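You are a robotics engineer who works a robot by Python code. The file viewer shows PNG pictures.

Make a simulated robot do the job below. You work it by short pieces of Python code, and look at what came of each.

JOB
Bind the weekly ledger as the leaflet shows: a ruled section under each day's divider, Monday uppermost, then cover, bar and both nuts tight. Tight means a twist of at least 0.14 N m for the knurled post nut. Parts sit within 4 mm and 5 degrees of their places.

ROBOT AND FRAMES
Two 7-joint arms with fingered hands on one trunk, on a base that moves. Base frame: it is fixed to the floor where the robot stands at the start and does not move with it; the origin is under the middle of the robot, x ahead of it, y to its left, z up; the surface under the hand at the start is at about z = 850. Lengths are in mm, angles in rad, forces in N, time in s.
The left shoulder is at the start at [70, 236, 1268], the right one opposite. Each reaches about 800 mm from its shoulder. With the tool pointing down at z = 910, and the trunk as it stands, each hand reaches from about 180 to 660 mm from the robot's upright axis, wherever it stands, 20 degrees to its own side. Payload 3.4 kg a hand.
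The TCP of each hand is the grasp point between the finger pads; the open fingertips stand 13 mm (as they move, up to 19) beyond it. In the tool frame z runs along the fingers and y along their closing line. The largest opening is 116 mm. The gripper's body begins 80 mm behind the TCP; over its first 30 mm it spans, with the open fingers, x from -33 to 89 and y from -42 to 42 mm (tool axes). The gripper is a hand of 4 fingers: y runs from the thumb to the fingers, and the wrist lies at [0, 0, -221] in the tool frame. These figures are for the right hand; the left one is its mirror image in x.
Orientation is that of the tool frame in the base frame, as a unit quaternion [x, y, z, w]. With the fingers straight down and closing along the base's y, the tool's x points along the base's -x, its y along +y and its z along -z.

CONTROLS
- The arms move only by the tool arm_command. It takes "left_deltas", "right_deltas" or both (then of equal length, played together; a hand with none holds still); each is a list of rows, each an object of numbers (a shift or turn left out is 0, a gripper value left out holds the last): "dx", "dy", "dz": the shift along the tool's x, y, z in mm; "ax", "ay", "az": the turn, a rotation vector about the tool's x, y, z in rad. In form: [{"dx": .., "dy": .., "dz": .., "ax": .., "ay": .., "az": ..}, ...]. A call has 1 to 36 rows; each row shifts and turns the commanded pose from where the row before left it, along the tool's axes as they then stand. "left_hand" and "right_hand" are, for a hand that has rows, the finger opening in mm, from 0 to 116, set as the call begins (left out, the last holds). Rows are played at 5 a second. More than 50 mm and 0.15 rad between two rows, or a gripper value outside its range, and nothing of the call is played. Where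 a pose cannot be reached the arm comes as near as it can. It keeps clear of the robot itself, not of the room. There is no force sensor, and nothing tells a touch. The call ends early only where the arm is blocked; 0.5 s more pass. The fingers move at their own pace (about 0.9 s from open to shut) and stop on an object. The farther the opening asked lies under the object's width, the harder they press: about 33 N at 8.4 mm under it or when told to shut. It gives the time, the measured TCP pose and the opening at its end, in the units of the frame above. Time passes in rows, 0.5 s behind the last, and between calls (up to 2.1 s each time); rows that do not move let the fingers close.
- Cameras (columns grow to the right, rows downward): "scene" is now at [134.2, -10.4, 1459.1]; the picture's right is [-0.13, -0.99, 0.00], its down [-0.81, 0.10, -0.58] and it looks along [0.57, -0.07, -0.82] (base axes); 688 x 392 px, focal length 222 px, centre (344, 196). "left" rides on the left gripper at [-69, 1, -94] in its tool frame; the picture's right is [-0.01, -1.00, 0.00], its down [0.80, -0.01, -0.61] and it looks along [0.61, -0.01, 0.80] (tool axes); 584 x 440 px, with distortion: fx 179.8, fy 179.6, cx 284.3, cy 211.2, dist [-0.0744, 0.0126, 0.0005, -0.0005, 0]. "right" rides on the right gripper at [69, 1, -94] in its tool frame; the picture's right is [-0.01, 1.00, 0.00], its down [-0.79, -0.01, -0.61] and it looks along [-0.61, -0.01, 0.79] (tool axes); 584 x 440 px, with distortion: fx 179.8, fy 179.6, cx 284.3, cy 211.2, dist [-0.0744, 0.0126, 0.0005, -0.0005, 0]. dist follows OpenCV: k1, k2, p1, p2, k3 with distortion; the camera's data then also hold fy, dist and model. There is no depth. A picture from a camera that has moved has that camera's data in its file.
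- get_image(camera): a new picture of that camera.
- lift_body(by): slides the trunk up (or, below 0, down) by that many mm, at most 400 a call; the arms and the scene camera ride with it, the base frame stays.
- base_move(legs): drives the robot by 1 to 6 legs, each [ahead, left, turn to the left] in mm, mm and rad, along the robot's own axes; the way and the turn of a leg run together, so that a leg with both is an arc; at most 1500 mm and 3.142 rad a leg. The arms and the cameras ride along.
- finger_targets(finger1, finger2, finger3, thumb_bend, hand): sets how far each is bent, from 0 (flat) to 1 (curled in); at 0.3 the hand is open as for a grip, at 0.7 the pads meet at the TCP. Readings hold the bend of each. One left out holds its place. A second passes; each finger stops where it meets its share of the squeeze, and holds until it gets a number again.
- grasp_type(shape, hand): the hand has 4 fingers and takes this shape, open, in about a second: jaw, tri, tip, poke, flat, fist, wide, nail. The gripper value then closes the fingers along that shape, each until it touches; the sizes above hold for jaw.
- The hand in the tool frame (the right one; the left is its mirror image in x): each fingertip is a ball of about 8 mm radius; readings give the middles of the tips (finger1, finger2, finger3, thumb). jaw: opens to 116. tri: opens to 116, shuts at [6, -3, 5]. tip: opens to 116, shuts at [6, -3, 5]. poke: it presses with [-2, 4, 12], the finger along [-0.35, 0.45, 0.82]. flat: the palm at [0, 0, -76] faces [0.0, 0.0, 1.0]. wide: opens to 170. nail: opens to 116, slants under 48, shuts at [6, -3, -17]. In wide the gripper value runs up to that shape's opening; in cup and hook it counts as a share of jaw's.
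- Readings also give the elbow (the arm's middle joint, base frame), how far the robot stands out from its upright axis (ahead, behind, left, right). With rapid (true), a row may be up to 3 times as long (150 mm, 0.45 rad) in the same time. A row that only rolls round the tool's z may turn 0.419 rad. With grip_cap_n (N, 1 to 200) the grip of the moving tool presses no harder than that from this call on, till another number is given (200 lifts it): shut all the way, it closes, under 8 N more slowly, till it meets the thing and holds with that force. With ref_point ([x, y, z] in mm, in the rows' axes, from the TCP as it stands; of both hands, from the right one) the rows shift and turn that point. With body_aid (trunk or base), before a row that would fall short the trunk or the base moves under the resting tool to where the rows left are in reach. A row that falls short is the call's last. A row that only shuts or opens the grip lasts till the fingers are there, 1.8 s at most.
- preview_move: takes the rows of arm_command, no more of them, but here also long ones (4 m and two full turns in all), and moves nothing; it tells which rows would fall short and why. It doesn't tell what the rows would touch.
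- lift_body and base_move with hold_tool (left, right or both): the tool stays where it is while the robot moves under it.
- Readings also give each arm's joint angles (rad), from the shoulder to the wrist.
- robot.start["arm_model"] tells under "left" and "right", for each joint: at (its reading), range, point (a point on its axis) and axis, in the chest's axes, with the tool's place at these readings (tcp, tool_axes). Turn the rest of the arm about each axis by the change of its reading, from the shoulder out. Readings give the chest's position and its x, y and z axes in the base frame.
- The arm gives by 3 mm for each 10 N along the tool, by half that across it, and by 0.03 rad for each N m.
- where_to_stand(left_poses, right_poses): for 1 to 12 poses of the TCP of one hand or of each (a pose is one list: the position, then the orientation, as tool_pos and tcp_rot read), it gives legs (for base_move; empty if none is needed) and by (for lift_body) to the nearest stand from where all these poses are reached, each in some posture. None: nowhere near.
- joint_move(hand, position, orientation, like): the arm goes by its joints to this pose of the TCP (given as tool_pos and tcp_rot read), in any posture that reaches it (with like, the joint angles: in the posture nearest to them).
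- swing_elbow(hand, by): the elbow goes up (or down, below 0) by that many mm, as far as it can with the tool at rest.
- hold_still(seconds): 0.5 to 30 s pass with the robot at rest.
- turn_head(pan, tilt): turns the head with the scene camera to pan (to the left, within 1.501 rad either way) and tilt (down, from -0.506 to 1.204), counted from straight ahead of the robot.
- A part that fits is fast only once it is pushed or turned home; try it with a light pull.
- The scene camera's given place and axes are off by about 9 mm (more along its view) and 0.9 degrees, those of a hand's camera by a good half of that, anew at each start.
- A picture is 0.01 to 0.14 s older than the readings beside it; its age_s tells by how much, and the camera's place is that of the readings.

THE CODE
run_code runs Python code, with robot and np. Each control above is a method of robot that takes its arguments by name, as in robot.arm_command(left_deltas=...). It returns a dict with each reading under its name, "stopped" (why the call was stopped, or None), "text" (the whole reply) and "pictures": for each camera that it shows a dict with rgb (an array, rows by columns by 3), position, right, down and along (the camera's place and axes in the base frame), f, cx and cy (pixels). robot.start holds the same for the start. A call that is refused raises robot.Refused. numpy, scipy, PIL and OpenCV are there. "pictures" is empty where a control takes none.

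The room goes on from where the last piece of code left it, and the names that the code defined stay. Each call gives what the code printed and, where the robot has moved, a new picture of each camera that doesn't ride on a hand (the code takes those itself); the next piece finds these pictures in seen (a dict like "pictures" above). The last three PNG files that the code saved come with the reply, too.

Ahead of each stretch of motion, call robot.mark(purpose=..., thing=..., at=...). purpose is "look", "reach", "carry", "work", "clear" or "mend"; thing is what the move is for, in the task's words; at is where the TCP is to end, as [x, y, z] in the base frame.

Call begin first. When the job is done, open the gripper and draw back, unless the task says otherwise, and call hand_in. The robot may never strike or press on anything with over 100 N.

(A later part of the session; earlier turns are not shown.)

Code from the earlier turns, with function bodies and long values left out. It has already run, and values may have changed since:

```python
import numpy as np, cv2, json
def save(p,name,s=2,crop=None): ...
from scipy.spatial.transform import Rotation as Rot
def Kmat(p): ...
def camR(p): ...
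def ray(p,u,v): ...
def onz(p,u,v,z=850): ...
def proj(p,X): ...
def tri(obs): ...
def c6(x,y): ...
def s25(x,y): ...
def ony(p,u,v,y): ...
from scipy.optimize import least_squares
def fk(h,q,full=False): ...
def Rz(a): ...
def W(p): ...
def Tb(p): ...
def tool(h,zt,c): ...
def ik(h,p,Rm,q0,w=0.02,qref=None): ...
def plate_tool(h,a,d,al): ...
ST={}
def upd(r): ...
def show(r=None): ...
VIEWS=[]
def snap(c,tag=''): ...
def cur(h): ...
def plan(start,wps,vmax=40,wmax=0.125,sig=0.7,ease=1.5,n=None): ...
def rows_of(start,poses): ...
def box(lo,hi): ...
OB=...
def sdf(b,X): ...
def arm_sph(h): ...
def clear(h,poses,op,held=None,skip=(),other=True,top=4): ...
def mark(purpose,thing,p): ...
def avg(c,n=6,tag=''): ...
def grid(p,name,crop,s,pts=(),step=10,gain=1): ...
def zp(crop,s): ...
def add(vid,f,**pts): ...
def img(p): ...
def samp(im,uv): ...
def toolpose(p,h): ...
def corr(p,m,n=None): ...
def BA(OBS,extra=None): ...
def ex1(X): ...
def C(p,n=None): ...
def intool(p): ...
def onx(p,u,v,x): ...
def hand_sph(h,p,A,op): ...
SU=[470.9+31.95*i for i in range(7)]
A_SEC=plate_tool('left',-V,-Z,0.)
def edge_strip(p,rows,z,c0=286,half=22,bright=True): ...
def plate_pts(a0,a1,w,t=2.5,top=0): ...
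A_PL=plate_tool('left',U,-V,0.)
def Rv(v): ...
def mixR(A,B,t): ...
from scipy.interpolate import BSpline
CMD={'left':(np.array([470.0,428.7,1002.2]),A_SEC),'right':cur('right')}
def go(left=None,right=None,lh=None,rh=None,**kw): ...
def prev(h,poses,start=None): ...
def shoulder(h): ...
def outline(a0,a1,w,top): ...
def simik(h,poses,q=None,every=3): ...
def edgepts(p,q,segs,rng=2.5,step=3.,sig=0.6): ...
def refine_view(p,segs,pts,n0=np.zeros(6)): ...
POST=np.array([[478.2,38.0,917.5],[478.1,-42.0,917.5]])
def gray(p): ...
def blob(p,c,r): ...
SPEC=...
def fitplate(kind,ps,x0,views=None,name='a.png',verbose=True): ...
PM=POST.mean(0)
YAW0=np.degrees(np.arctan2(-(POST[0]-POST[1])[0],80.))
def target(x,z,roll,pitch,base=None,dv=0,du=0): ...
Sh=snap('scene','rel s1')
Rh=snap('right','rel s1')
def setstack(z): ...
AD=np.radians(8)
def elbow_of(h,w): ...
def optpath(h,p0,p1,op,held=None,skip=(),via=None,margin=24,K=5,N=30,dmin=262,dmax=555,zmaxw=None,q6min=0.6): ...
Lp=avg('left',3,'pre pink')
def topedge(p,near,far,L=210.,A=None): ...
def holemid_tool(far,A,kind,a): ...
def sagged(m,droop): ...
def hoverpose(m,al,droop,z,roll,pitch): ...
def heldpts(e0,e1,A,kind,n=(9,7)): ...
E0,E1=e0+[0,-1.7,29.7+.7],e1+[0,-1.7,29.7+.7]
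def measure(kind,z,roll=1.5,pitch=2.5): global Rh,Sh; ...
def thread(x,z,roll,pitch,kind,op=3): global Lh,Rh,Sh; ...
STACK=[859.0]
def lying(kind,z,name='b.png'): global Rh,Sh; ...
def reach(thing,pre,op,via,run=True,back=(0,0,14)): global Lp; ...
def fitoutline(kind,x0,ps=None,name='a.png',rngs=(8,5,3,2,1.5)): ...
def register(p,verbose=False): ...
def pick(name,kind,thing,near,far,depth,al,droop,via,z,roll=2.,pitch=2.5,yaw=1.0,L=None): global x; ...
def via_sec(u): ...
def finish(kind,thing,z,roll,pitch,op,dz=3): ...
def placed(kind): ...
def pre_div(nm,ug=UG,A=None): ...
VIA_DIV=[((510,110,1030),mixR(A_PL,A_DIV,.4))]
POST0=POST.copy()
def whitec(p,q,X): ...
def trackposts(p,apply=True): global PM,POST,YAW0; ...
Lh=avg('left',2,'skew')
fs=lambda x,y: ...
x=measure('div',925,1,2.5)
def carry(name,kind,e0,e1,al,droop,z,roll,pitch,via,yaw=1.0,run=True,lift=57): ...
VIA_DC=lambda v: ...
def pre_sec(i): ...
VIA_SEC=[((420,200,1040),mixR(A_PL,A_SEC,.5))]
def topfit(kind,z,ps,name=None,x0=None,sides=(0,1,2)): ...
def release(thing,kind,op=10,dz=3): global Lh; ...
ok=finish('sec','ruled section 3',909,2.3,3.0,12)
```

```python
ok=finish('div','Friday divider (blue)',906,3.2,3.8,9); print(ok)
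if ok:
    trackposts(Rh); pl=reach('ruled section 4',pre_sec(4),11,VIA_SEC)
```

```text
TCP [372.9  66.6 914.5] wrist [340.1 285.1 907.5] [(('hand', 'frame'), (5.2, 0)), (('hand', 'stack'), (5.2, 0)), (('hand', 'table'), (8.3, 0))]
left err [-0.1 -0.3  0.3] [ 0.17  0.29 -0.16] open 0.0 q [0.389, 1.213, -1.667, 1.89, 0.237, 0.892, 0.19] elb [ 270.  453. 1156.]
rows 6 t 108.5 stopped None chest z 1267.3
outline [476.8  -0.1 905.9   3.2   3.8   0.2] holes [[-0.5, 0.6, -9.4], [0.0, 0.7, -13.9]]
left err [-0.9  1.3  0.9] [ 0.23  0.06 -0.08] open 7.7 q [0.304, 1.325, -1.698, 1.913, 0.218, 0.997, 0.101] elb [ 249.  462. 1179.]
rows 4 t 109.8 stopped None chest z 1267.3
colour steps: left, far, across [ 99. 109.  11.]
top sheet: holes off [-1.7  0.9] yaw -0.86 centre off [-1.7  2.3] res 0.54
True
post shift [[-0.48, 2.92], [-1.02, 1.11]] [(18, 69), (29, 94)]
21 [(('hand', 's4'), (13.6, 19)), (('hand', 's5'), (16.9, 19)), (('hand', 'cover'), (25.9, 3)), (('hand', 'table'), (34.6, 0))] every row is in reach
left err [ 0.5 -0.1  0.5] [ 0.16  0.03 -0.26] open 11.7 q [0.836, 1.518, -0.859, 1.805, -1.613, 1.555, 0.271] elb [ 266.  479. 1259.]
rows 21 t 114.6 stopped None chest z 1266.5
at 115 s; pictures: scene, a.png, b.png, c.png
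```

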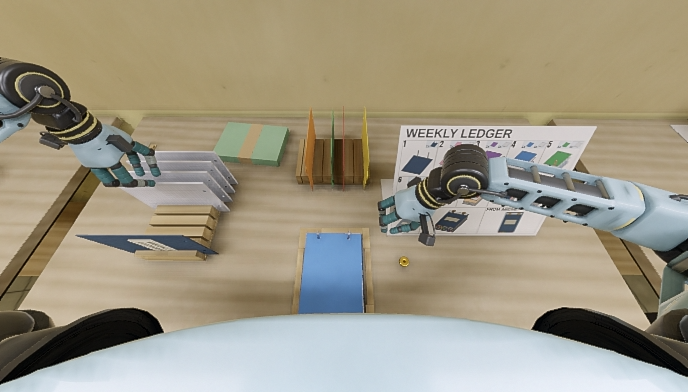

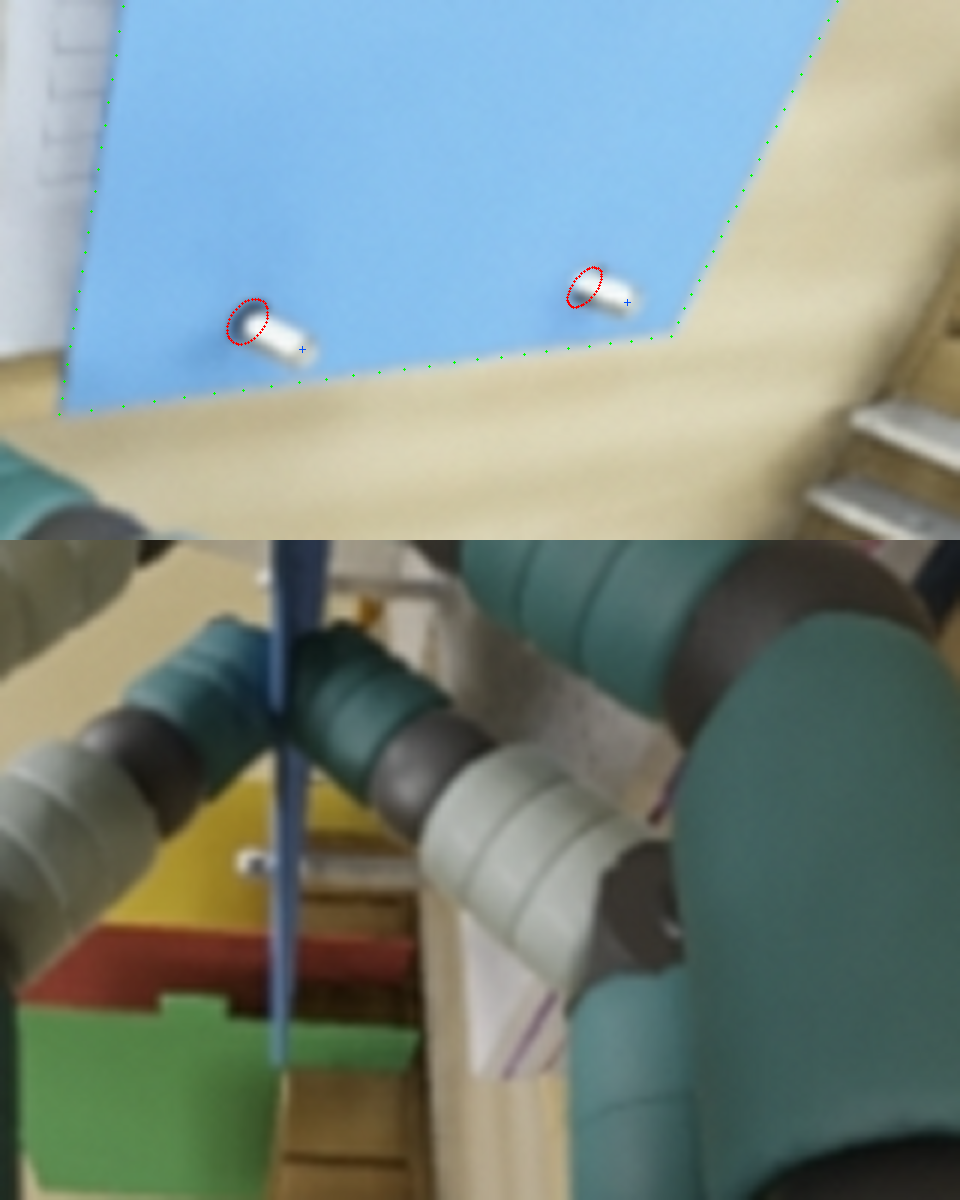

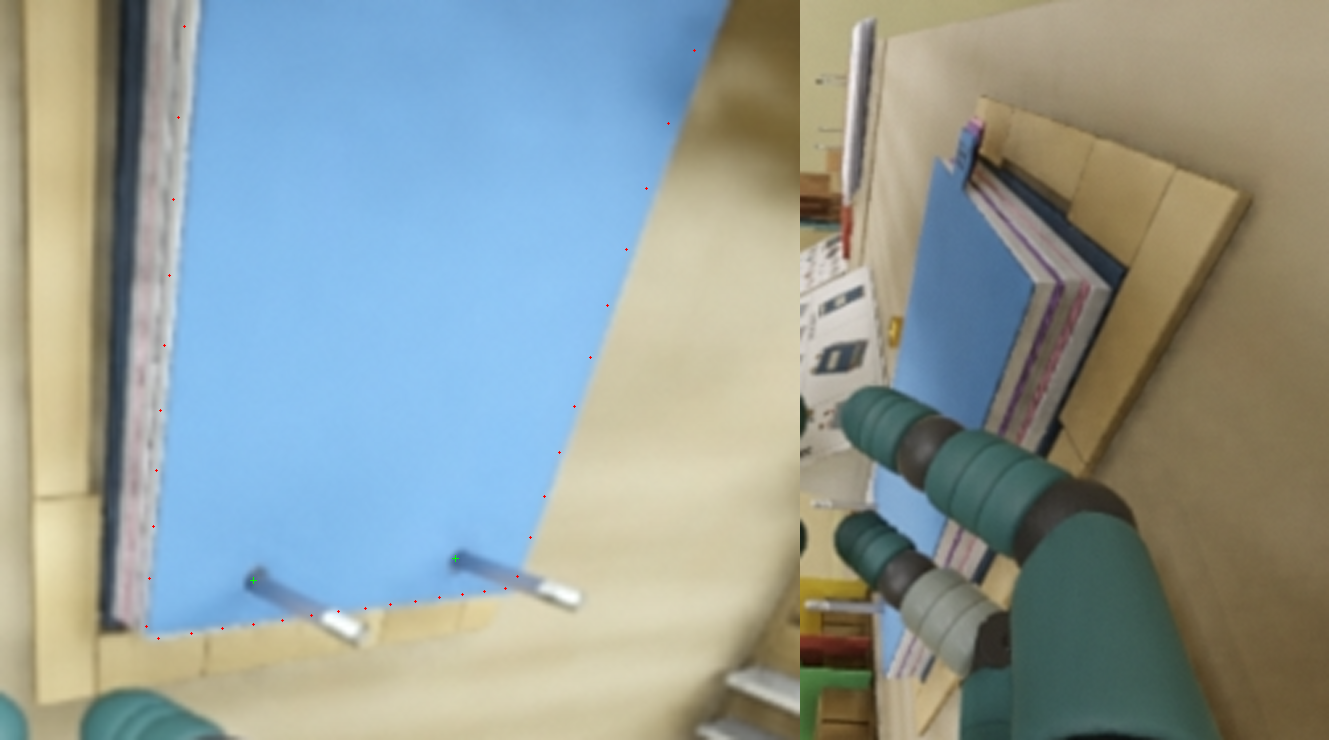

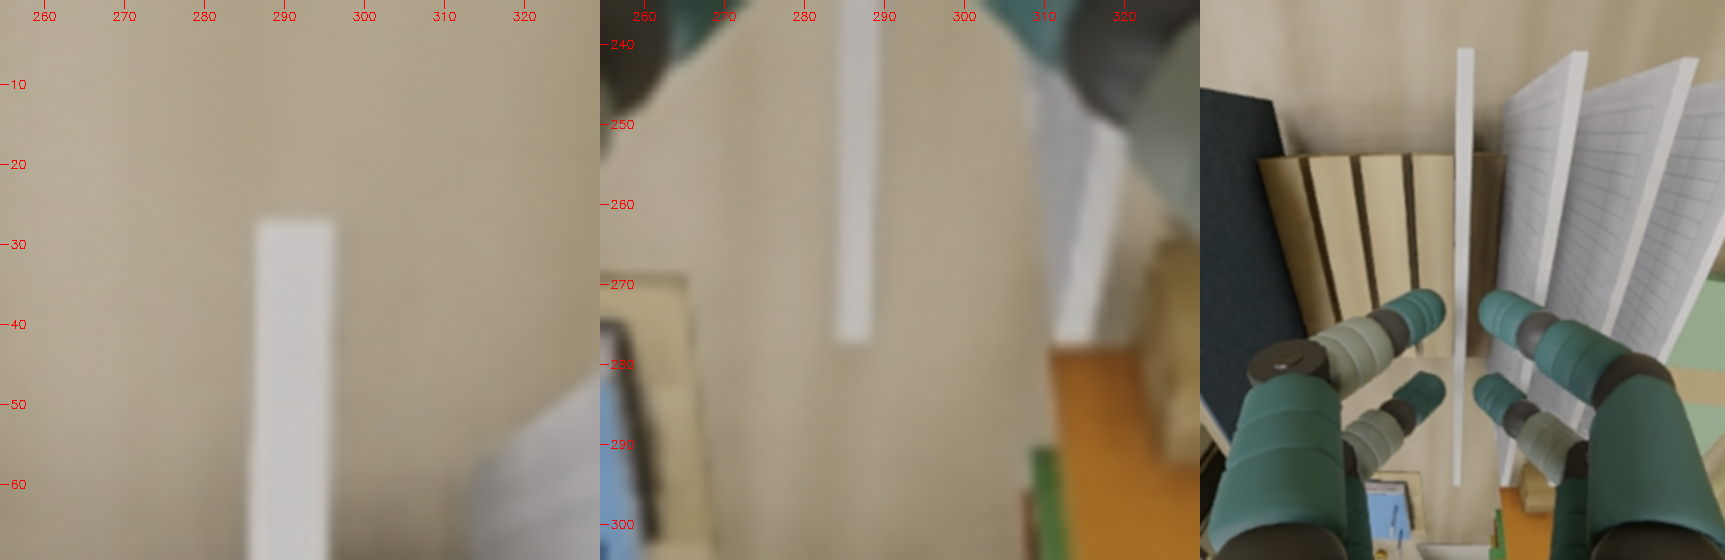

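```python
def setposts(d):
    global POST,PM,YAW0
    POST=POST0+np.c_[np.array(d,float),[0,0]]; PM=POST.mean(0); YAW0=np.degrees(np.arctan2(-(POST[0]-POST[1])[0],80.))
setposts([[-0.85,1.35],[-1.1,1.35]])
def setstack(z): OB['stack']=box((277,-79,850),(494,75,z))
setstack(STACK[-1])
pick('s4','sec','ruled section 4',(291.3,26.6),(286.3,277.5),7.5,0.,4.6,via_sec(SU[3]),929)
```

```text
near [  0.3  90.  -24.2] far [   1.  -120.   -24.2] abs [ 566.7  516.  1004.8] [ 567.3  306.  1004.8]
shift [  0.6   0.  -27.7] slant -0.18
left err [-0.2  0.8  1.3] [ 0.16  0.03 -0.26] open 11.7 q [0.792, 1.504, -0.89, 1.789, -1.641, 1.485, 0.267] elb [ 267.  477. 1251.]
rows 4 t 115.8 stopped None chest z 1266.5
left err [ 0.2  0.4 -0.1] [ 0.16  0.03 -0.26] open 2.8 q [0.792, 1.503, -0.89, 1.791, -1.642, 1.487, 0.272] elb [ 268.  477. 1253.]
rows 1 t 117.5 stopped None chest z 1266.5
[[-18.9, 6.4, 4.1], [18.7, 7.5, 3.8], [18.9, -6.8, 5.0], [-19.2, -5.9, 3.0]]
27 hover [371.74  66.36 935.68] [(('held', 'cover'), (4.3, 4)), (('held', 'srack'), (18.3, 20)), (('hand', 'cover'), (20.5, 40)), (('held', 's5'), (27.5, 20)), (('held', 'postR'), (46.4, 40))] every row is in reach
Traceback (most recent call last):
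  File "code54", line 8, in <module>
    pick('s4','sec','ruled section 4',(291.3,26.6),(286.3,277.5),7.5,0.,4.6,via_sec(SU[3]),929)
    ~~~~^^^^^^^^^^^^^^^^^^^^^^^^^^^^^^^^^^^^^^^^^^^^^^^^^^^^^^^^^^^^^^^^^^^^^^^^^^^^^^^^^^^^^^^
  File "code41", line 31, in pick
    assert t.startswith('every row is in reach')
           ~~~~~~~~~~~~^^^^^^^^^^^^^^^^^^^^^^^^^
AssertionError
at 117 s; pictures: scene
```

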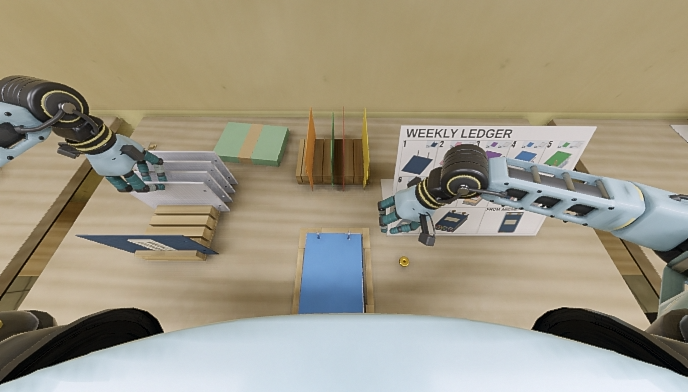

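```python
def edgesamples(keys):
    out=[]
    for k in keys:
        c,Rm,h=OB[k]
        for ax in range(3):
            o=[i for i in range(3) if i!=ax]
            for s1 in(-1,1):
                for s2 in(-1,1):
                    n=max(2,int(2*h[ax]/22)+1); Y=np.zeros((n,3)); Y[:,ax]=np.linspace(-h[ax],h[ax],n); Y[:,o[0]]=s1*h[o[0]]; Y[:,o[1]]=s2*h[o[1]]; out.append(Y@Rm.T+c)
    X=np.vstack(out); return X[X[:,2]>880]
def optpath(h,p0,p1,op,held=None,skip=(),via=None,margin=24,K=5,N=30,dmin=262,dmax=555,zmaxw=None,q6min=0.6):
    k=3;nc=K+2;kn=np.r_[[0]*k,np.linspace(0,1,nc-k+1),[1]*k];t=np.linspace(0,1,N)
    B=BSpline.design_matrix(np.clip(t,0,1-1e-9),kn,k).toarray(); gre=np.array([kn[i+1:i+k+1].mean() for i in range(nc)])
    rv=Rot.from_matrix(p1[1]@p0[1].T).as_rotvec()
    e0=np.r_[p0[0],0,0,0];e1=np.r_[p1[0],rv*300]
    Cp=e0+gre[:,None]*(e1-e0)
    if via is not None:
        vs=np.array([e0]+[np.r_[v[0],Rot.from_matrix(v[1]@p0[1].T).as_rotvec()*300] for v in via]+[e1])
        Cp=np.stack([np.interp(gre,np.linspace(0,1,len(vs)),vs[:,j]) for j in range(6)],1)
    X0,r0=hand_sph(h,np.zeros(3),np.eye(3),op); keep=np.r_[np.arange(8),[8+10*i+j for i in range(4) for j in(0,4,8)]];X0,r0=X0[keep],r0[keep]
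    EP=None
    if held is not None:
        X0=np.r_[X0,held];r0=np.r_[r0,np.zeros(len(held))]
        c=held.mean(0);ax=np.linalg.svd(held-c)[2].T;hb=(c,ax,np.abs((held-c)@ax).max(0)+2)
        ks=[k_ for k_ in('cover','grp','grpL','grpR','posts') if k_ in OB and k_ not in skip]
        if ks: EP=edgesamples(ks)
    OX,Or=arm_sph('right' if h=='left' else 'left'); kk=np.r_[keep,np.arange(48,len(OX))];OX,Or=OX[kk],Or[kk]; sh=shoulder(h)
    obs=[b for n_,b in OB.items() if n_ not in skip]
    def ev(x):
        Y=B@np.r_[[e0],x.reshape(K,6),[e1]]; return Y,Rot.from_rotvec(Y[:,3:]/300).as_matrix()@p0[1]
    def dists(Y,As):
        Xw=(np.einsum('nij,mj->nmi',As,X0)+Y[:,None,:3]);Xf=Xw.reshape(-1,3)
        D=[(sdf(b,Xf).reshape(len(Y),-1)-r0).min(1) for b in obs]
        d2=np.sqrt(np.maximum((Xf**2).sum(1)[:,None]-2*Xf@OX.T+(OX**2).sum(1),0))-Or
        D.append((d2.min(1).reshape(len(Y),-1)-r0).min(1)-10)
        if EP is not None: D.append(sdf(hb,np.einsum('nji,nmj->nmi',As,EP[None]-Y[:,None,:3]).reshape(-1,3)).reshape(len(Y),-1).min(1))
        return np.array(D).T
    Y,As=ev(Cp[1:-1].ravel()); D=dists(Y,As)
    mg=np.minimum(margin,np.minimum(D[0][None]+t[:,None]*150,D[-1][None]+(1-t[:,None])*150))
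    def f(x):
        Y,As=ev(x);D=dists(Y,As);w=Y[:,:3]-221*As[:,:,2];ds=np.linalg.norm(w-sh,axis=1)
        fa=w-elbow_of(h,w);q6=np.arccos(np.clip((fa*As[:,:,2]).sum(1)/np.linalg.norm(fa,axis=1),-1,1))
        return np.r_[(np.diff(Y,axis=0)/10).ravel(),(np.diff(w,axis=0)/25).ravel(),(np.diff(Y,2,axis=0)/4).ravel(),np.maximum(mg-D,0).ravel()/1.2,np.maximum(dmin-ds,0)/3,np.maximum(ds-dmax,0)/3,np.maximum(w[:,2]-(zmaxw or 1310),0)/6,np.maximum(q6min-q6,0)/0.04]
    s=least_squares(f,Cp[1:-1].ravel(),max_nfev=30,diff_step=None,x_scale=30)
    Y,As=ev(s.x); return [(y[:3],A) for y,A in zip(Y,As)][1:]
def via_sec(u): return [((u,290,1080),A_SEC),((u-10,180,1085),mixR(A_SEC,A_PL,.15)),((430,120,1050),mixR(A_SEC,A_PL,.55))]
def carrygo(name,kind,thing,E0,E1,al,droop,z,roll,pitch,via,yaw=1.0):
    global x
    pl,t=carry(name,kind,E0,E1,al,droop,z,roll,pitch,via,yaw=yaw)
    if not t.startswith('every row is in reach'): print('NOT RUN'); simik('left',pl); return
    mark('carry',thing,pl[-1][0]); go(left=pl); del OB[name]
    x=measure(kind,z,roll,pitch)
def pick(name,kind,thing,near,far,depth,al,droop,via,z,roll=2.,pitch=2.5,yaw=1.0,L=None):
    global E0,E1
    e0,e1=topedge(Lp,near,far,L or SPEC[kind]['L']); p,A=CMD['left']
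    a=(e1-e0)/np.linalg.norm(e1-e0); c=e0-a*(e0@a)
    d=np.array([c[0],c[1],c[2]-depth+4]); G=p+d
    nrm=A[:,1]; print('shift',d.round(1),'slant',round(np.degrees(np.arcsin(a@nrm)),2))
    assert abs(d@nrm)<7 and -45<d[2]<-15
    go(left=plan(CMD['left'],([(p+[d[0],d[1],-6],A,12)] if abs(d@nrm)>1.5 else [])+[(G,A,12)],sig=.3))
    go(left=[CMD['left']],lh=0); print(ST['left_fingertips'])
    E0,E1=e0-d+[0,0,.6],e1-d+[0,0,.6]
    carrygo(name,kind,thing,E0,E1,al,droop,z,roll,pitch,via,yaw)
E0,E1=np.array([-0.3,90,4.1]),np.array([0.4,-120,4.1])
carrygo('s4','sec','ruled section 4',E0,E1,0.,4.6,929,2.,2.5,via_sec(SU[3]))
```

```text
24 hover [371.74  66.36 935.68] [(('held', 'srack'), (16.7, 17)), (('hand', 'cover'), (20.1, 15)), (('held', 'cover'), (25.4, 5)), (('held', 's5'), (30.7, 17)), (('held', 'postR'), (43.3, 34))] every row is in reach
left err [-1.6  0.   1. ] [ 0.38  0.08 -0.22] open 2.8 q [0.428, 1.243, -1.607, 1.929, 0.049, 0.916, 0.405] elb [ 271.  458. 1164.]
rows 24 t 122.6 stopped None chest z 1268.9
fit [477.27  -2.65 931.7    2.71   3.02   0.2  147.88  13.09] [(7, array([-0.3, -0. , -0.2, -1.3,  0.4, -0.1])), (9, array([ 0.1, -0.8,  0.9,  0.5, -0.1,  0.1]))]
   ('right', [0.31, -0.1, 0.01], [[0.03, 0.06], [0.04, -0.04]], [np.float32(27.1), np.float32(40.2)])
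   ('scene', [-0.2, -0.0, -0.0], [[-0.04, -0.41], [0.14, -0.48]], [np.float32(7.0), np.float32(6.6)])
  hole - post tip: L [-0.17 -2.04 16.1 ] R [ 0.36 -1.95 12.31]
at 123 s; pictures: scene, a.png
```

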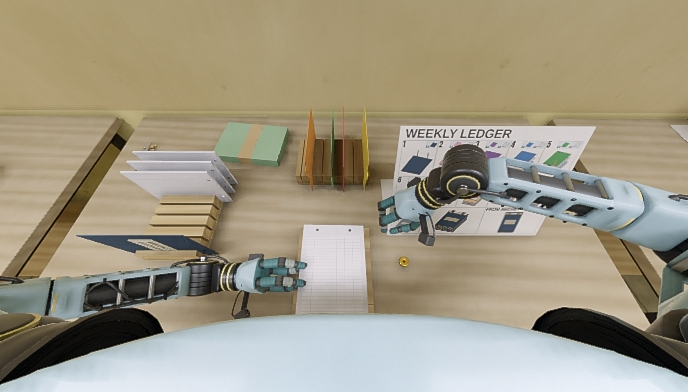

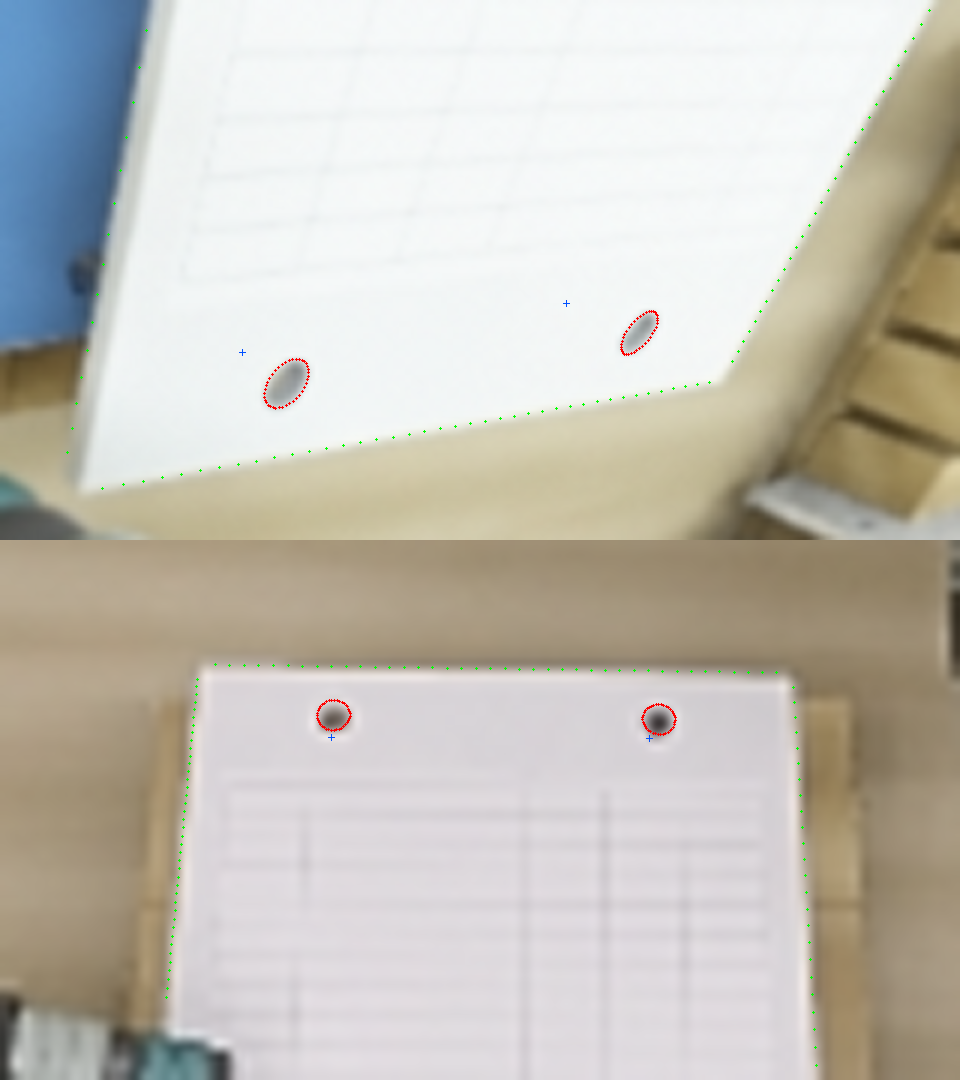

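```python
ok=finish('sec','ruled section 4',909,2.7,3.3,12); print(ok)
if ok: pl=reach('Thursday divider (green)',pre_div('green'),8,VIA_DIV,back=(-8,0,14))
```

```text
TCP [372.2  69.2 913.5] wrist [370.4 289.9 903.5] [(('hand', 'frame'), (3.6, 0)), (('hand', 'stack'), (5.9, 0)), (('hand', 'table'), (6.7, 0))]
left err [-1.   0.2  1.6] [ 0.21 -0.18 -0.35] open 2.8 q [0.41, 1.178, -1.609, 1.82, 0.042, 0.969, 0.394] elb [ 276.  449. 1147.]
rows 7 t 124.9 stopped None chest z 1268.9
outline [479.1  -0.7 906.7   4.5   3.   -0.2] holes [[1.9, -0.2, -7.7], [1.9, 0.1, -13.9]]
left err [-1.5  1.4  0.7] [ 0.2  -0.09 -0.28] open 11.3 q [0.323, 1.297, -1.632, 1.854, 0.038, 1.056, 0.288] elb [ 255.  465. 1170.]
rows 4 t 126.3 stopped None chest z 1268.9
colour steps: left, far, across [111. 130.   9.]
top sheet: holes off [-0.8  1.6] yaw -0.38 centre off [-0.8  2.2] res 0.58
True
16 [(('hand', 'green'), (11.9, 14)), (('hand', 'red'), (19.3, 14)), (('hand', 'cover'), (26.7, 2)), (('hand', 'orange'), (27.6, 8))] every row is in reach
left err [-0.8 -1.5  0.5] [ 0.13  0.09 -0.32] open 9.1 q [1.412, 0.223, -1.384, 1.213, -1.885, 1.576, 2.527] elb [ 497.  243. 1229.]
rows 16 t 130.8 stopped None chest z 1269.4
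at 131 s; pictures: scene, a.png, b.png, c.png
```

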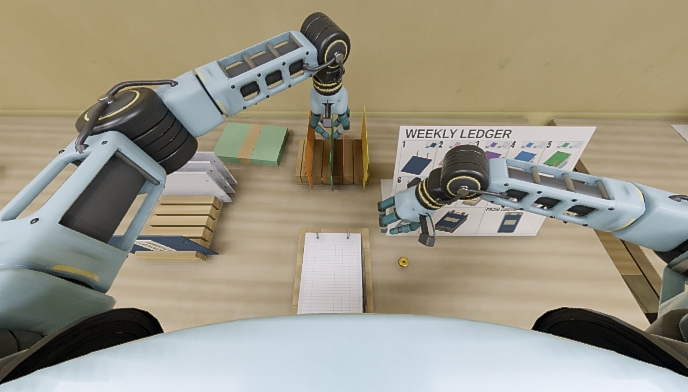

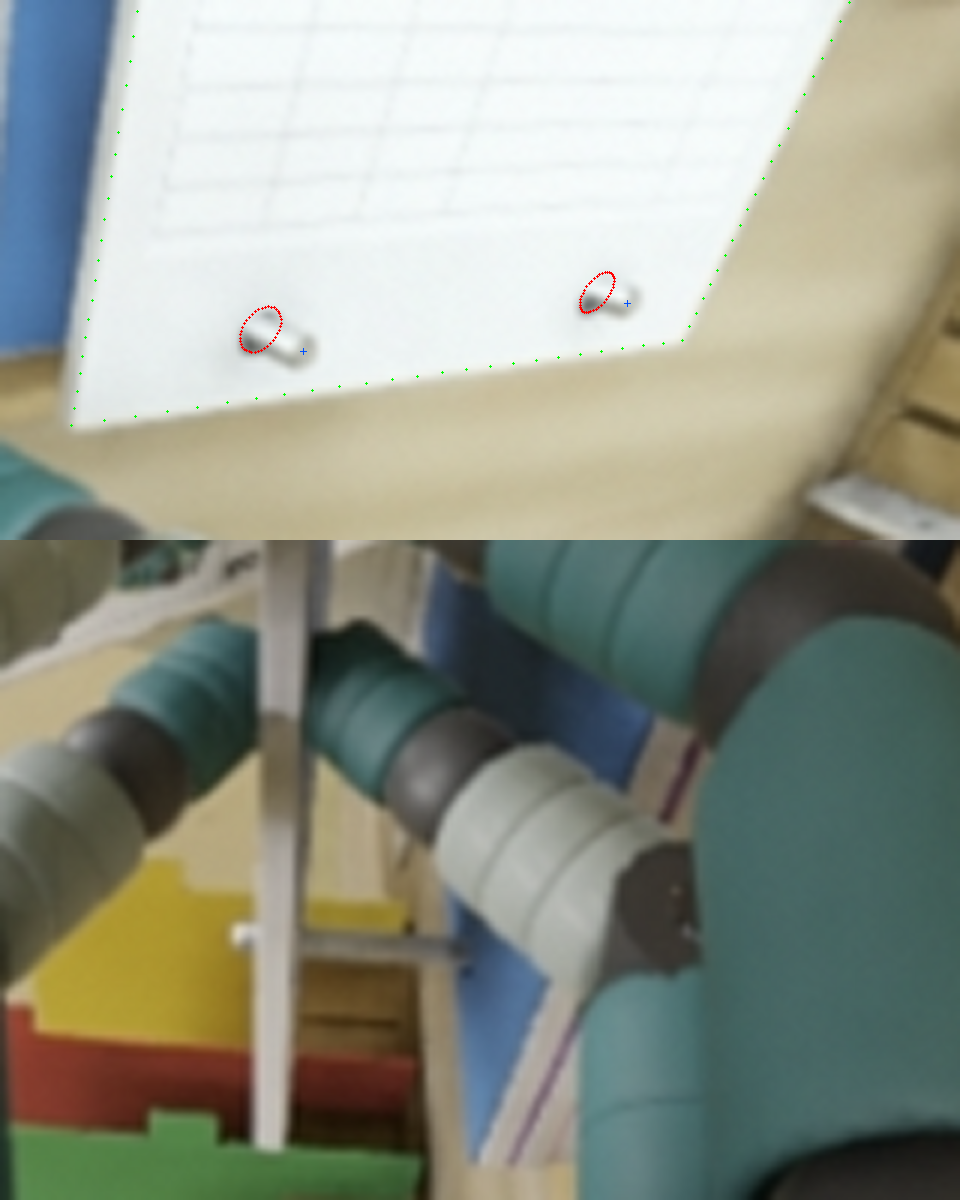

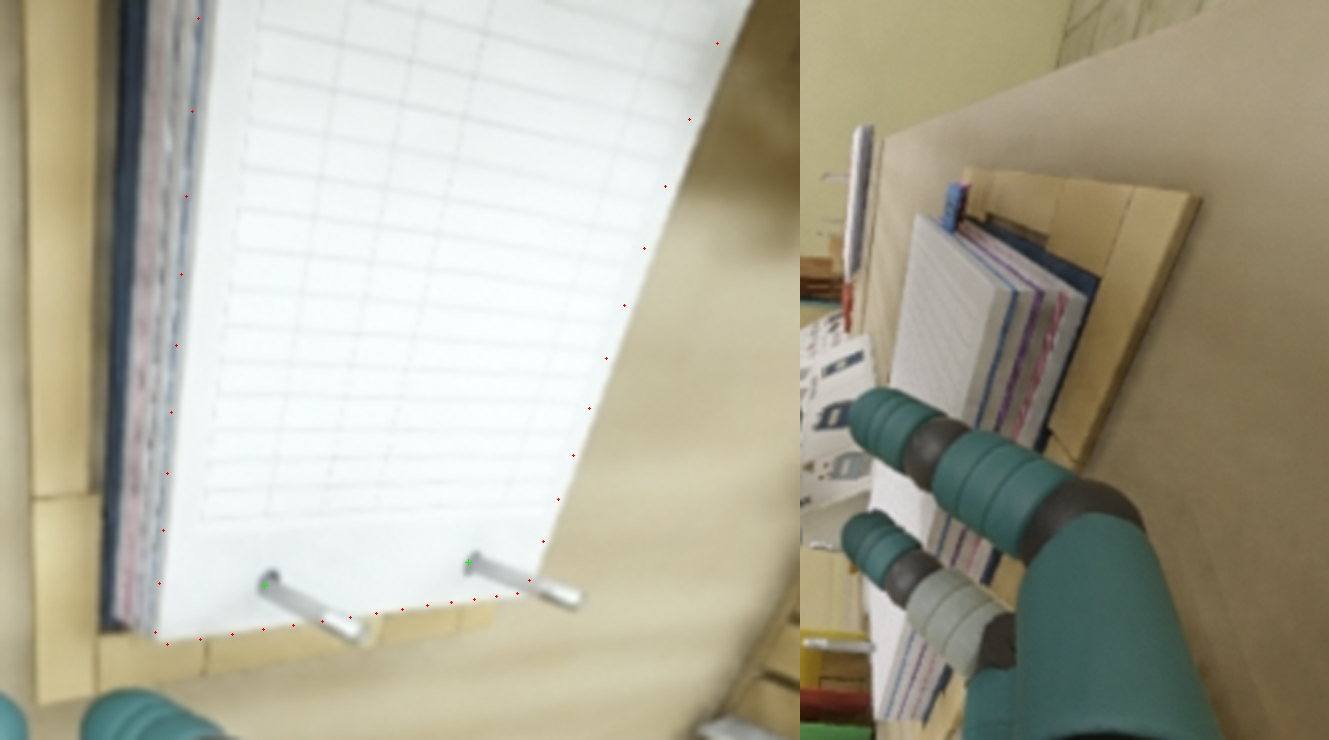

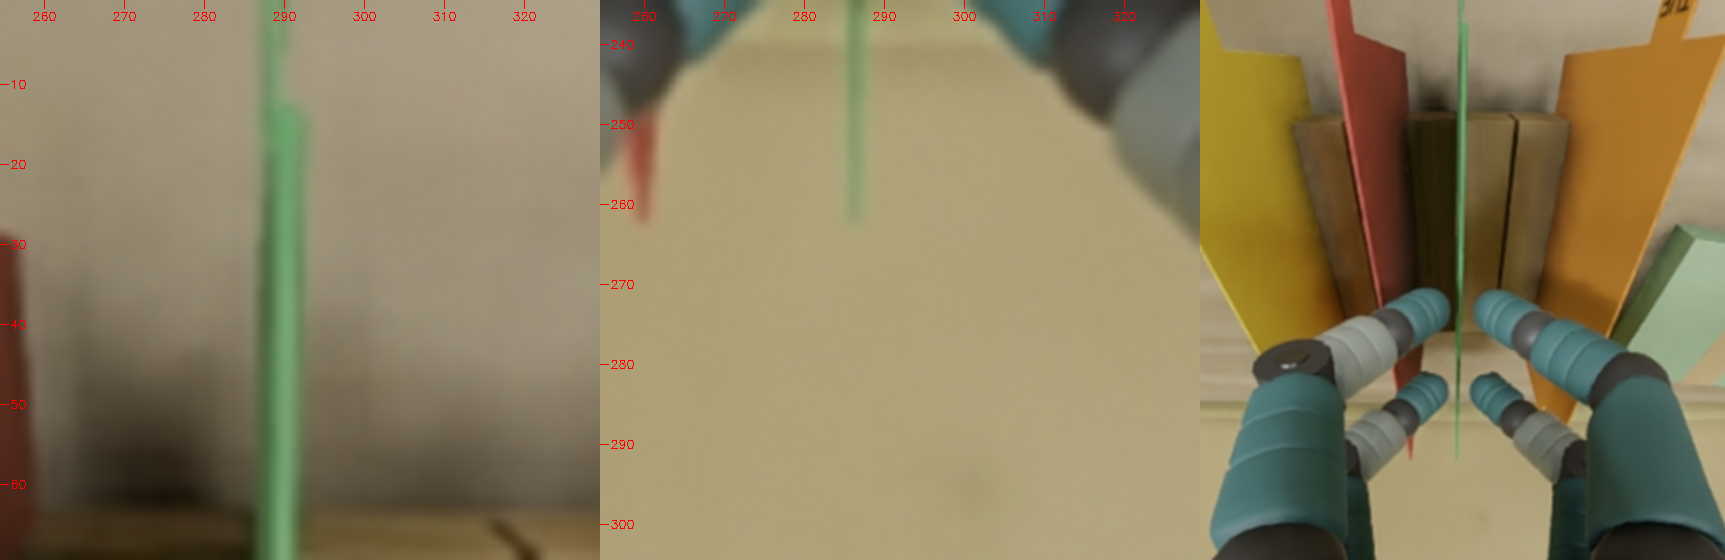

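```python
pick('green','div','Thursday divider (green)',(291.2,12.2),(286.1,262.8),8.0,AD,4.8,VIA_DC(7),926,roll=3.,pitch=3.8)
```

```text
near [-92.2   0.7 -26.1] far [117.8   0.9 -26.1] abs [ 632.8    7.5 1003.9] [ 842.8    7.7 1003.9]
shift [ -0.    0.8 -30.1] slant -0.04
left err [-1.5 -0.2 -0.5] [ 0.22  0.22 -0.32] open 9.1 q [1.365, 0.223, -1.412, 1.203, -1.915, 1.522, 2.525] elb [ 495.  242. 1214.]
rows 5 t 132.2 stopped None chest z 1269.4
left err [-1.2 -0.4 -0.6] [ 0.1   0.2  -0.32] open 0.3 q [1.365, 0.223, -1.412, 1.201, -1.915, 1.522, 2.524] elb [ 495.  242. 1214.]
rows 1 t 133.3 stopped None chest z 1269.4
[[-19.5, 4.7, 3.7], [18.4, 4.4, 4.1], [18.6, -6.6, 3.6], [-19.2, -6.0, 3.1]]
20 hover [374.2   65.69 938.03] [(('held', 'drack'), (17.6, 13)), (('hand', 'cover'), (20.9, 11)), (('held', 'red'), (22.2, 5)), (('held', 'orange'), (25.9, 19)), (('held', 'postR'), (36.0, 26))] every row is in reach
left err [-1.7  0.4  1. ] [ 0.51  0.27 -0.41] open 0.9 q [0.312, 1.292, -1.55, 2.005, 0.192, 0.831, 0.262] elb [ 258.  462. 1170.]
rows 20 t 138.6 stopped None chest z 1268.6
fit [477.57  -1.07 926.37   4.13   5.15  -0.68 147.02  12.74] [(7, array([-0.2, -0.1, -0.3, -1. ,  0.5, -0.1])), (9, array([-0.1, -1. ,  0.1,  0.7, -0. ,  0.2]))]
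   ('right', [0.4, -0.1, -0.0], [[0.08, 0.04], [0.37, -0.04]], [np.float32(35.9), np.float32(48.6)])
   ('scene', [-0.3, 0.01, -0.01], [[-0.01, -0.24], [0.09, -0.27]], [np.float32(6.9), np.float32(7.4)])
  hole - post tip: L [ 0.82 -0.52 11.73] R [-0.03 -0.31  6.01]
at 139 s; pictures: scene, a.png
```

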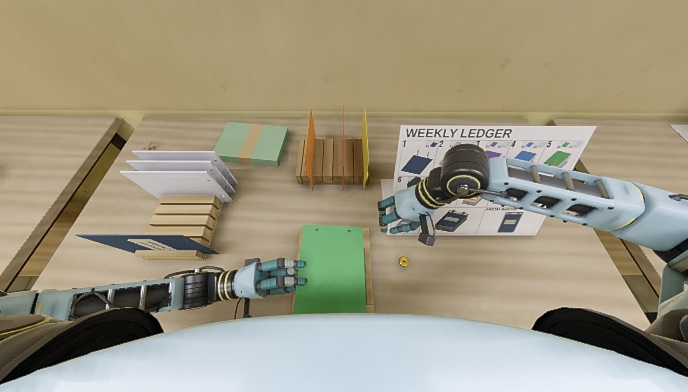

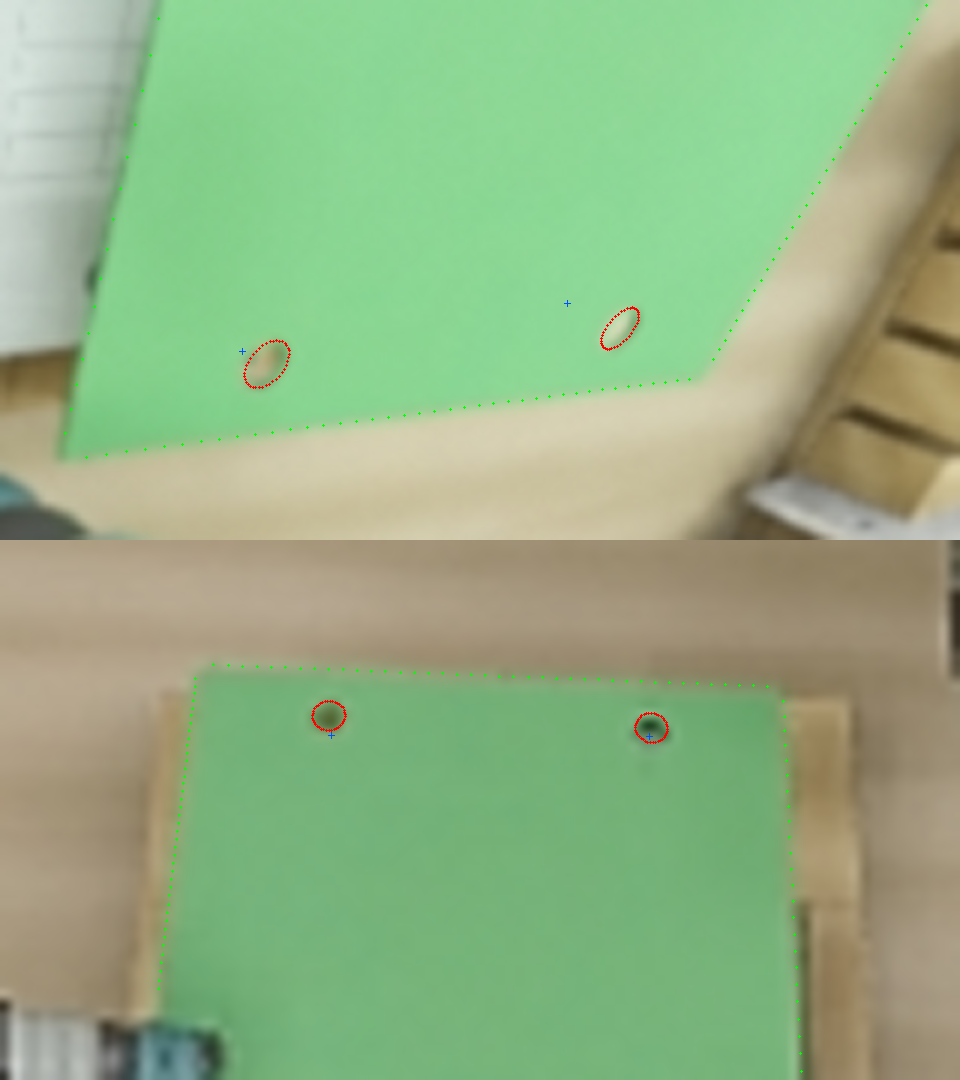

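```python
def showposts(p,name):
    q=register(p); grid(p,name,(335,135,425,170),10,[proj(q,POST)],step=0)
ok=finish('div','Thursday divider (green)',906,4.0,5.2,8); print(ok)
if ok:
    trackposts(Rh,False); pl=reach('ruled section 5',pre_sec(5),11,VIA_SEC)
```

```text
TCP [373.3  65.3 917.6] wrist [337.4 283.3 912.3] [(('hand', 'stack'), (2.8, 0)), (('hand', 'frame'), (7.7, 0)), (('hand', 'table'), (11.3, 0))]
left err [-0.9  0.5  0.7] [ 0.15  0.19 -0.43] open 0.9 q [0.288, 1.229, -1.552, 1.918, 0.201, 0.864, 0.236] elb [ 256.  456. 1154.]
rows 6 t 140.3 stopped None chest z 1268.6
outline [477.6  -0.6 906.    3.8   5.1  -0.1] holes [[0.5, -0.0, -8.9], [0.4, 0.2, -14.2]]
left err [-1.4  1.1  2.5] [ 0.15  0.19 -0.43] open 8.6 q [0.195, 1.346, -1.58, 1.941, 0.197, 0.977, 0.134] elb [ 245.  466. 1183.]
rows 4 t 141.6 stopped None chest z 1268.6
colour steps: left, far, across [67. 67. 10.]
top sheet: holes off [-1.7  1.2] yaw -0.12 centre off [-1.7  1.4] res 0.52
True
post shift [[-0.24, 3.72], [-0.99, 1.24]] [(18, 65), (29, 98)]
21 [(('hand', 's5'), (13.6, 19)), (('hand', 's6'), (16.9, 19)), (('hand', 'cover'), (26.1, 3)), (('hand', 'table'), (38.2, 0))] every row is in reach
left err [1.5 0.2 1.4] [ 0.29  0.22 -0.26] open 11.5 q [0.859, 1.365, -0.796, 1.669, -1.702, 1.658, 0.243] elb [ 295.  471. 1231.]
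rows 21 t 146.4 stopped None chest z 1266.0
at 146 s; pictures: scene, a.png, b.png, c.png
```

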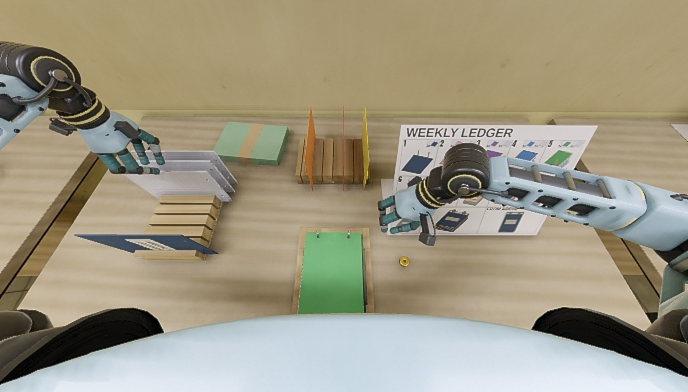

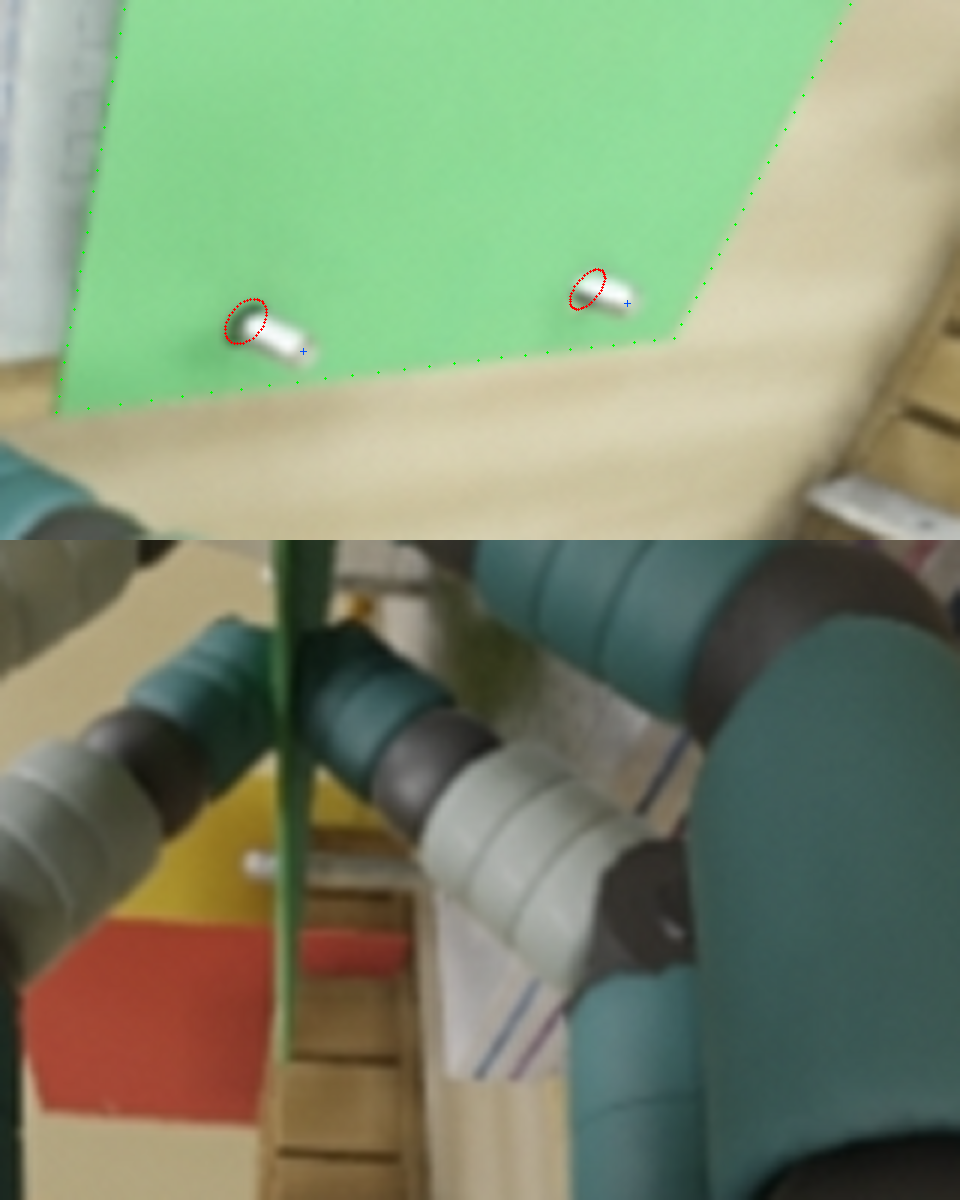

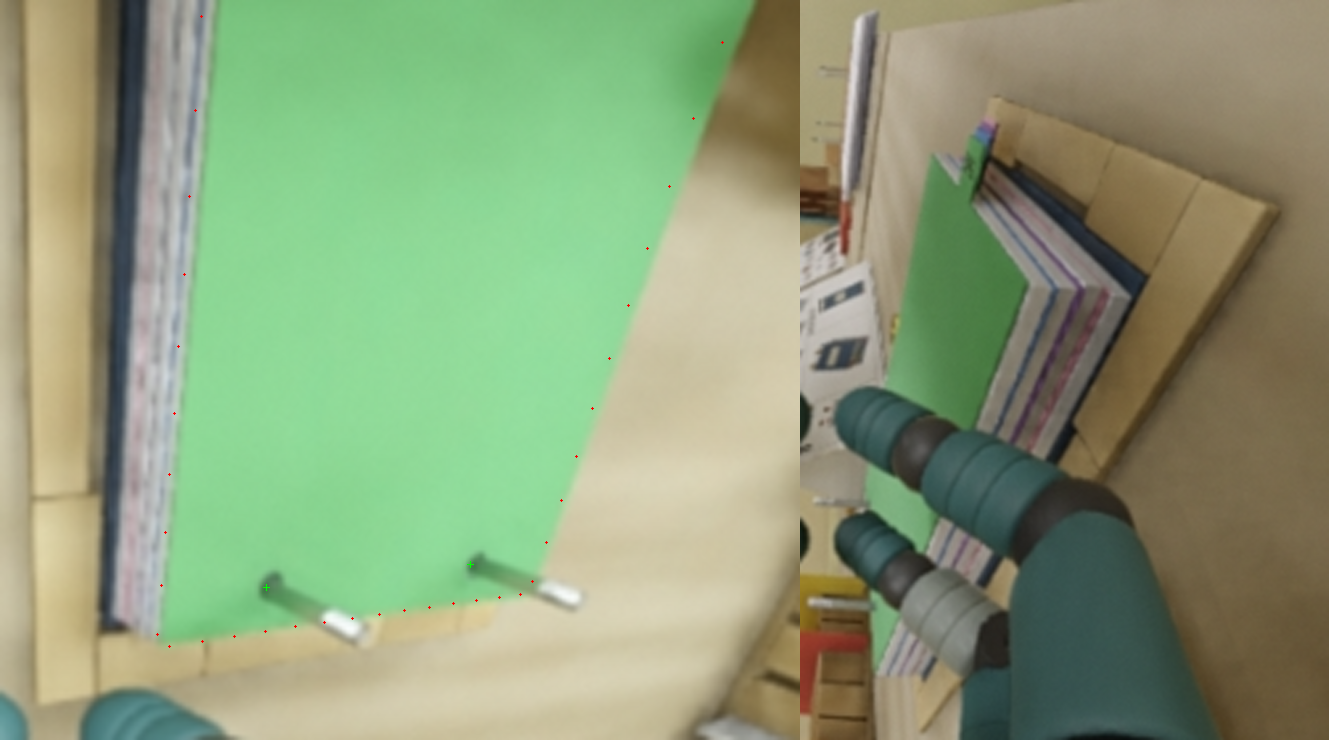

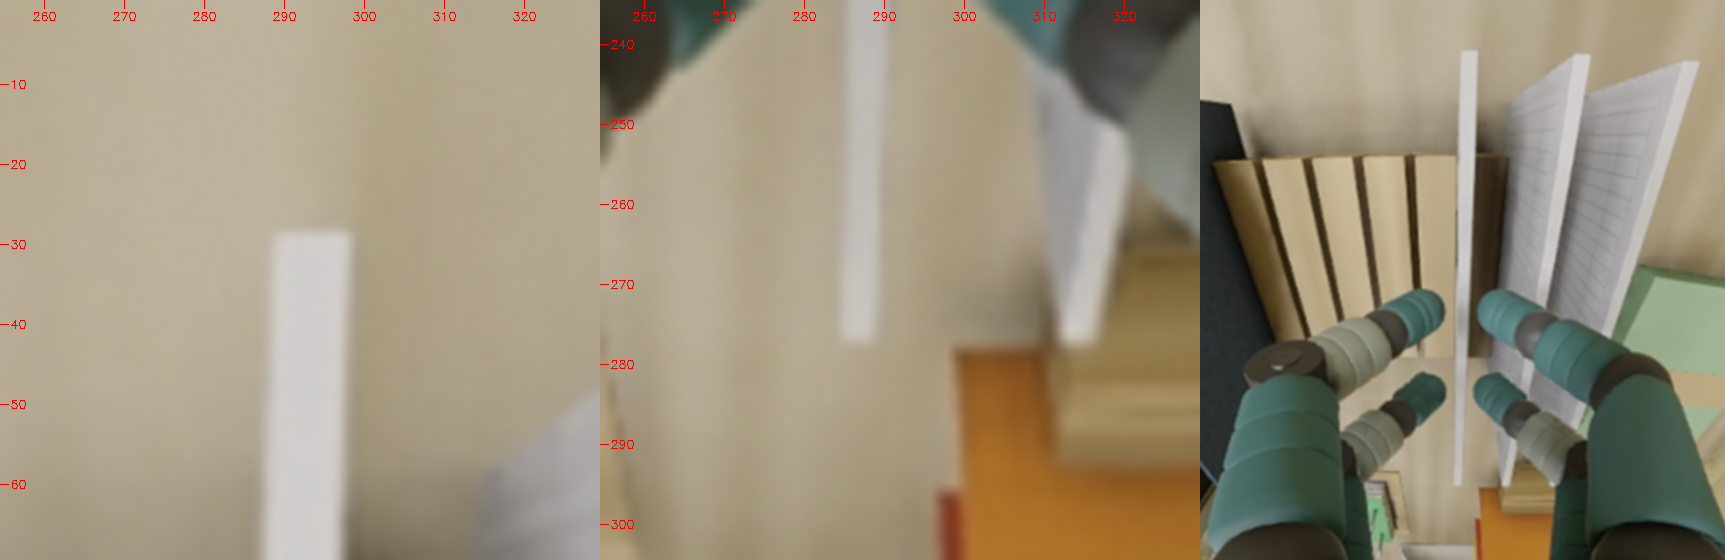

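```python
Lr=[v for v in VIEWS if v['cam']=='left' and v['tag']=='rel'][-1]
f=lambda x,y:(280+(x-800+.5)/(740/280)-.5,20+(y+.5)/(740/280)-.5)
q=C(Lr)
for n,uv in dict(green_top=f(1028,286),s1_bot=f(1131,295),back_top=f(1144,277)).items():
    o,d=ray(q,*uv); print(n,[(o+d*(v-o[1])/d[1]).round(1) for v in(73.3,75.8)])
pick('s5','sec','ruled section 5',(293.5,28.3),(286.7,277.3),7.5,0.,4.8,via_sec(SU[4]),927.5,roll=2.5,pitch=4.5)
```

```text
green_top [array([282.2,  73.3, 878.1]), array([281.3,  75.8, 879.2])]
s1_bot [array([281.4,  73.3, 853.3]), array([280.6,  75.8, 854.9])]
back_top [array([277.1,  73.3, 852.4]), array([276.4,  75.8, 854.1])]
near [ -1.2  88.6 -24. ] far [  -1.2 -121.4  -24. ] abs [ 597.1  514.6 1005. ] [ 597.1  304.6 1005. ]
shift [ -1.2  -0.  -27.5] slant -0.01
left err [ 0.4 -0.2  2.2] [ 0.29  0.22 -0.26] open 11.5 q [0.808, 1.363, -0.822, 1.665, -1.717, 1.585, 0.244] elb [ 294.  469. 1225.]
rows 4 t 148.4 stopped None chest z 1266.0
left err [ 0.8 -0.3  1.7] [ 0.29  0.22 -0.26] open 2.7 q [0.808, 1.363, -0.822, 1.665, -1.717, 1.585, 0.243] elb [ 294.  469. 1225.]
rows 1 t 149.4 stopped None chest z 1266.0
[[-18.7, 8.7, 4.3], [19.2, 7.7, 3.7], [18.8, -5.8, 4.6], [-18.1, -6.2, 2.5]]
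24 hover [370.58  66.24 938.62] [(('held', 'srack'), (16.6, 17)), (('hand', 'cover'), (18.8, 15)), (('held', 'cover'), (23.7, 6)), (('held', 's6'), (33.4, 17)), (('held', 'postR'), (44.5, 34))] every row is in reach
left err [-1.3  0.9  1.1] [ 0.28  0.02 -0.24] open 2.7 q [0.227, 1.257, -1.375, 1.957, -0.044, 0.902, 0.517] elb [ 258.  458. 1161.]
rows 24 t 154.7 stopped None chest z 1264.3
fit [474.83  -4.66 931.49   1.81   5.45  -0.11 147.96  13.04] [(7, array([-0.2, -0.1, -0.3, -1.2,  0.4, -0.5])), (8, array([ 0.2, -0.6, -1.9,  0.2,  0.1, -0. ]))]
   ('right', [0.4, -0.1, -0.0], [[0.05, -0.03], [0.05, 0.04]], [np.float32(27.2), np.float32(39.1)])
   ('scene', [-0.2, -0.0, 0.0], [[0.02, -0.39], [0.22, -0.55]], [np.float32(7.2), np.float32(6.6)])
  hole - post tip: L [-2.38 -4.03 15.25] R [-2.3  -3.99 12.73]
at 155 s; pictures: scene, a.png
```

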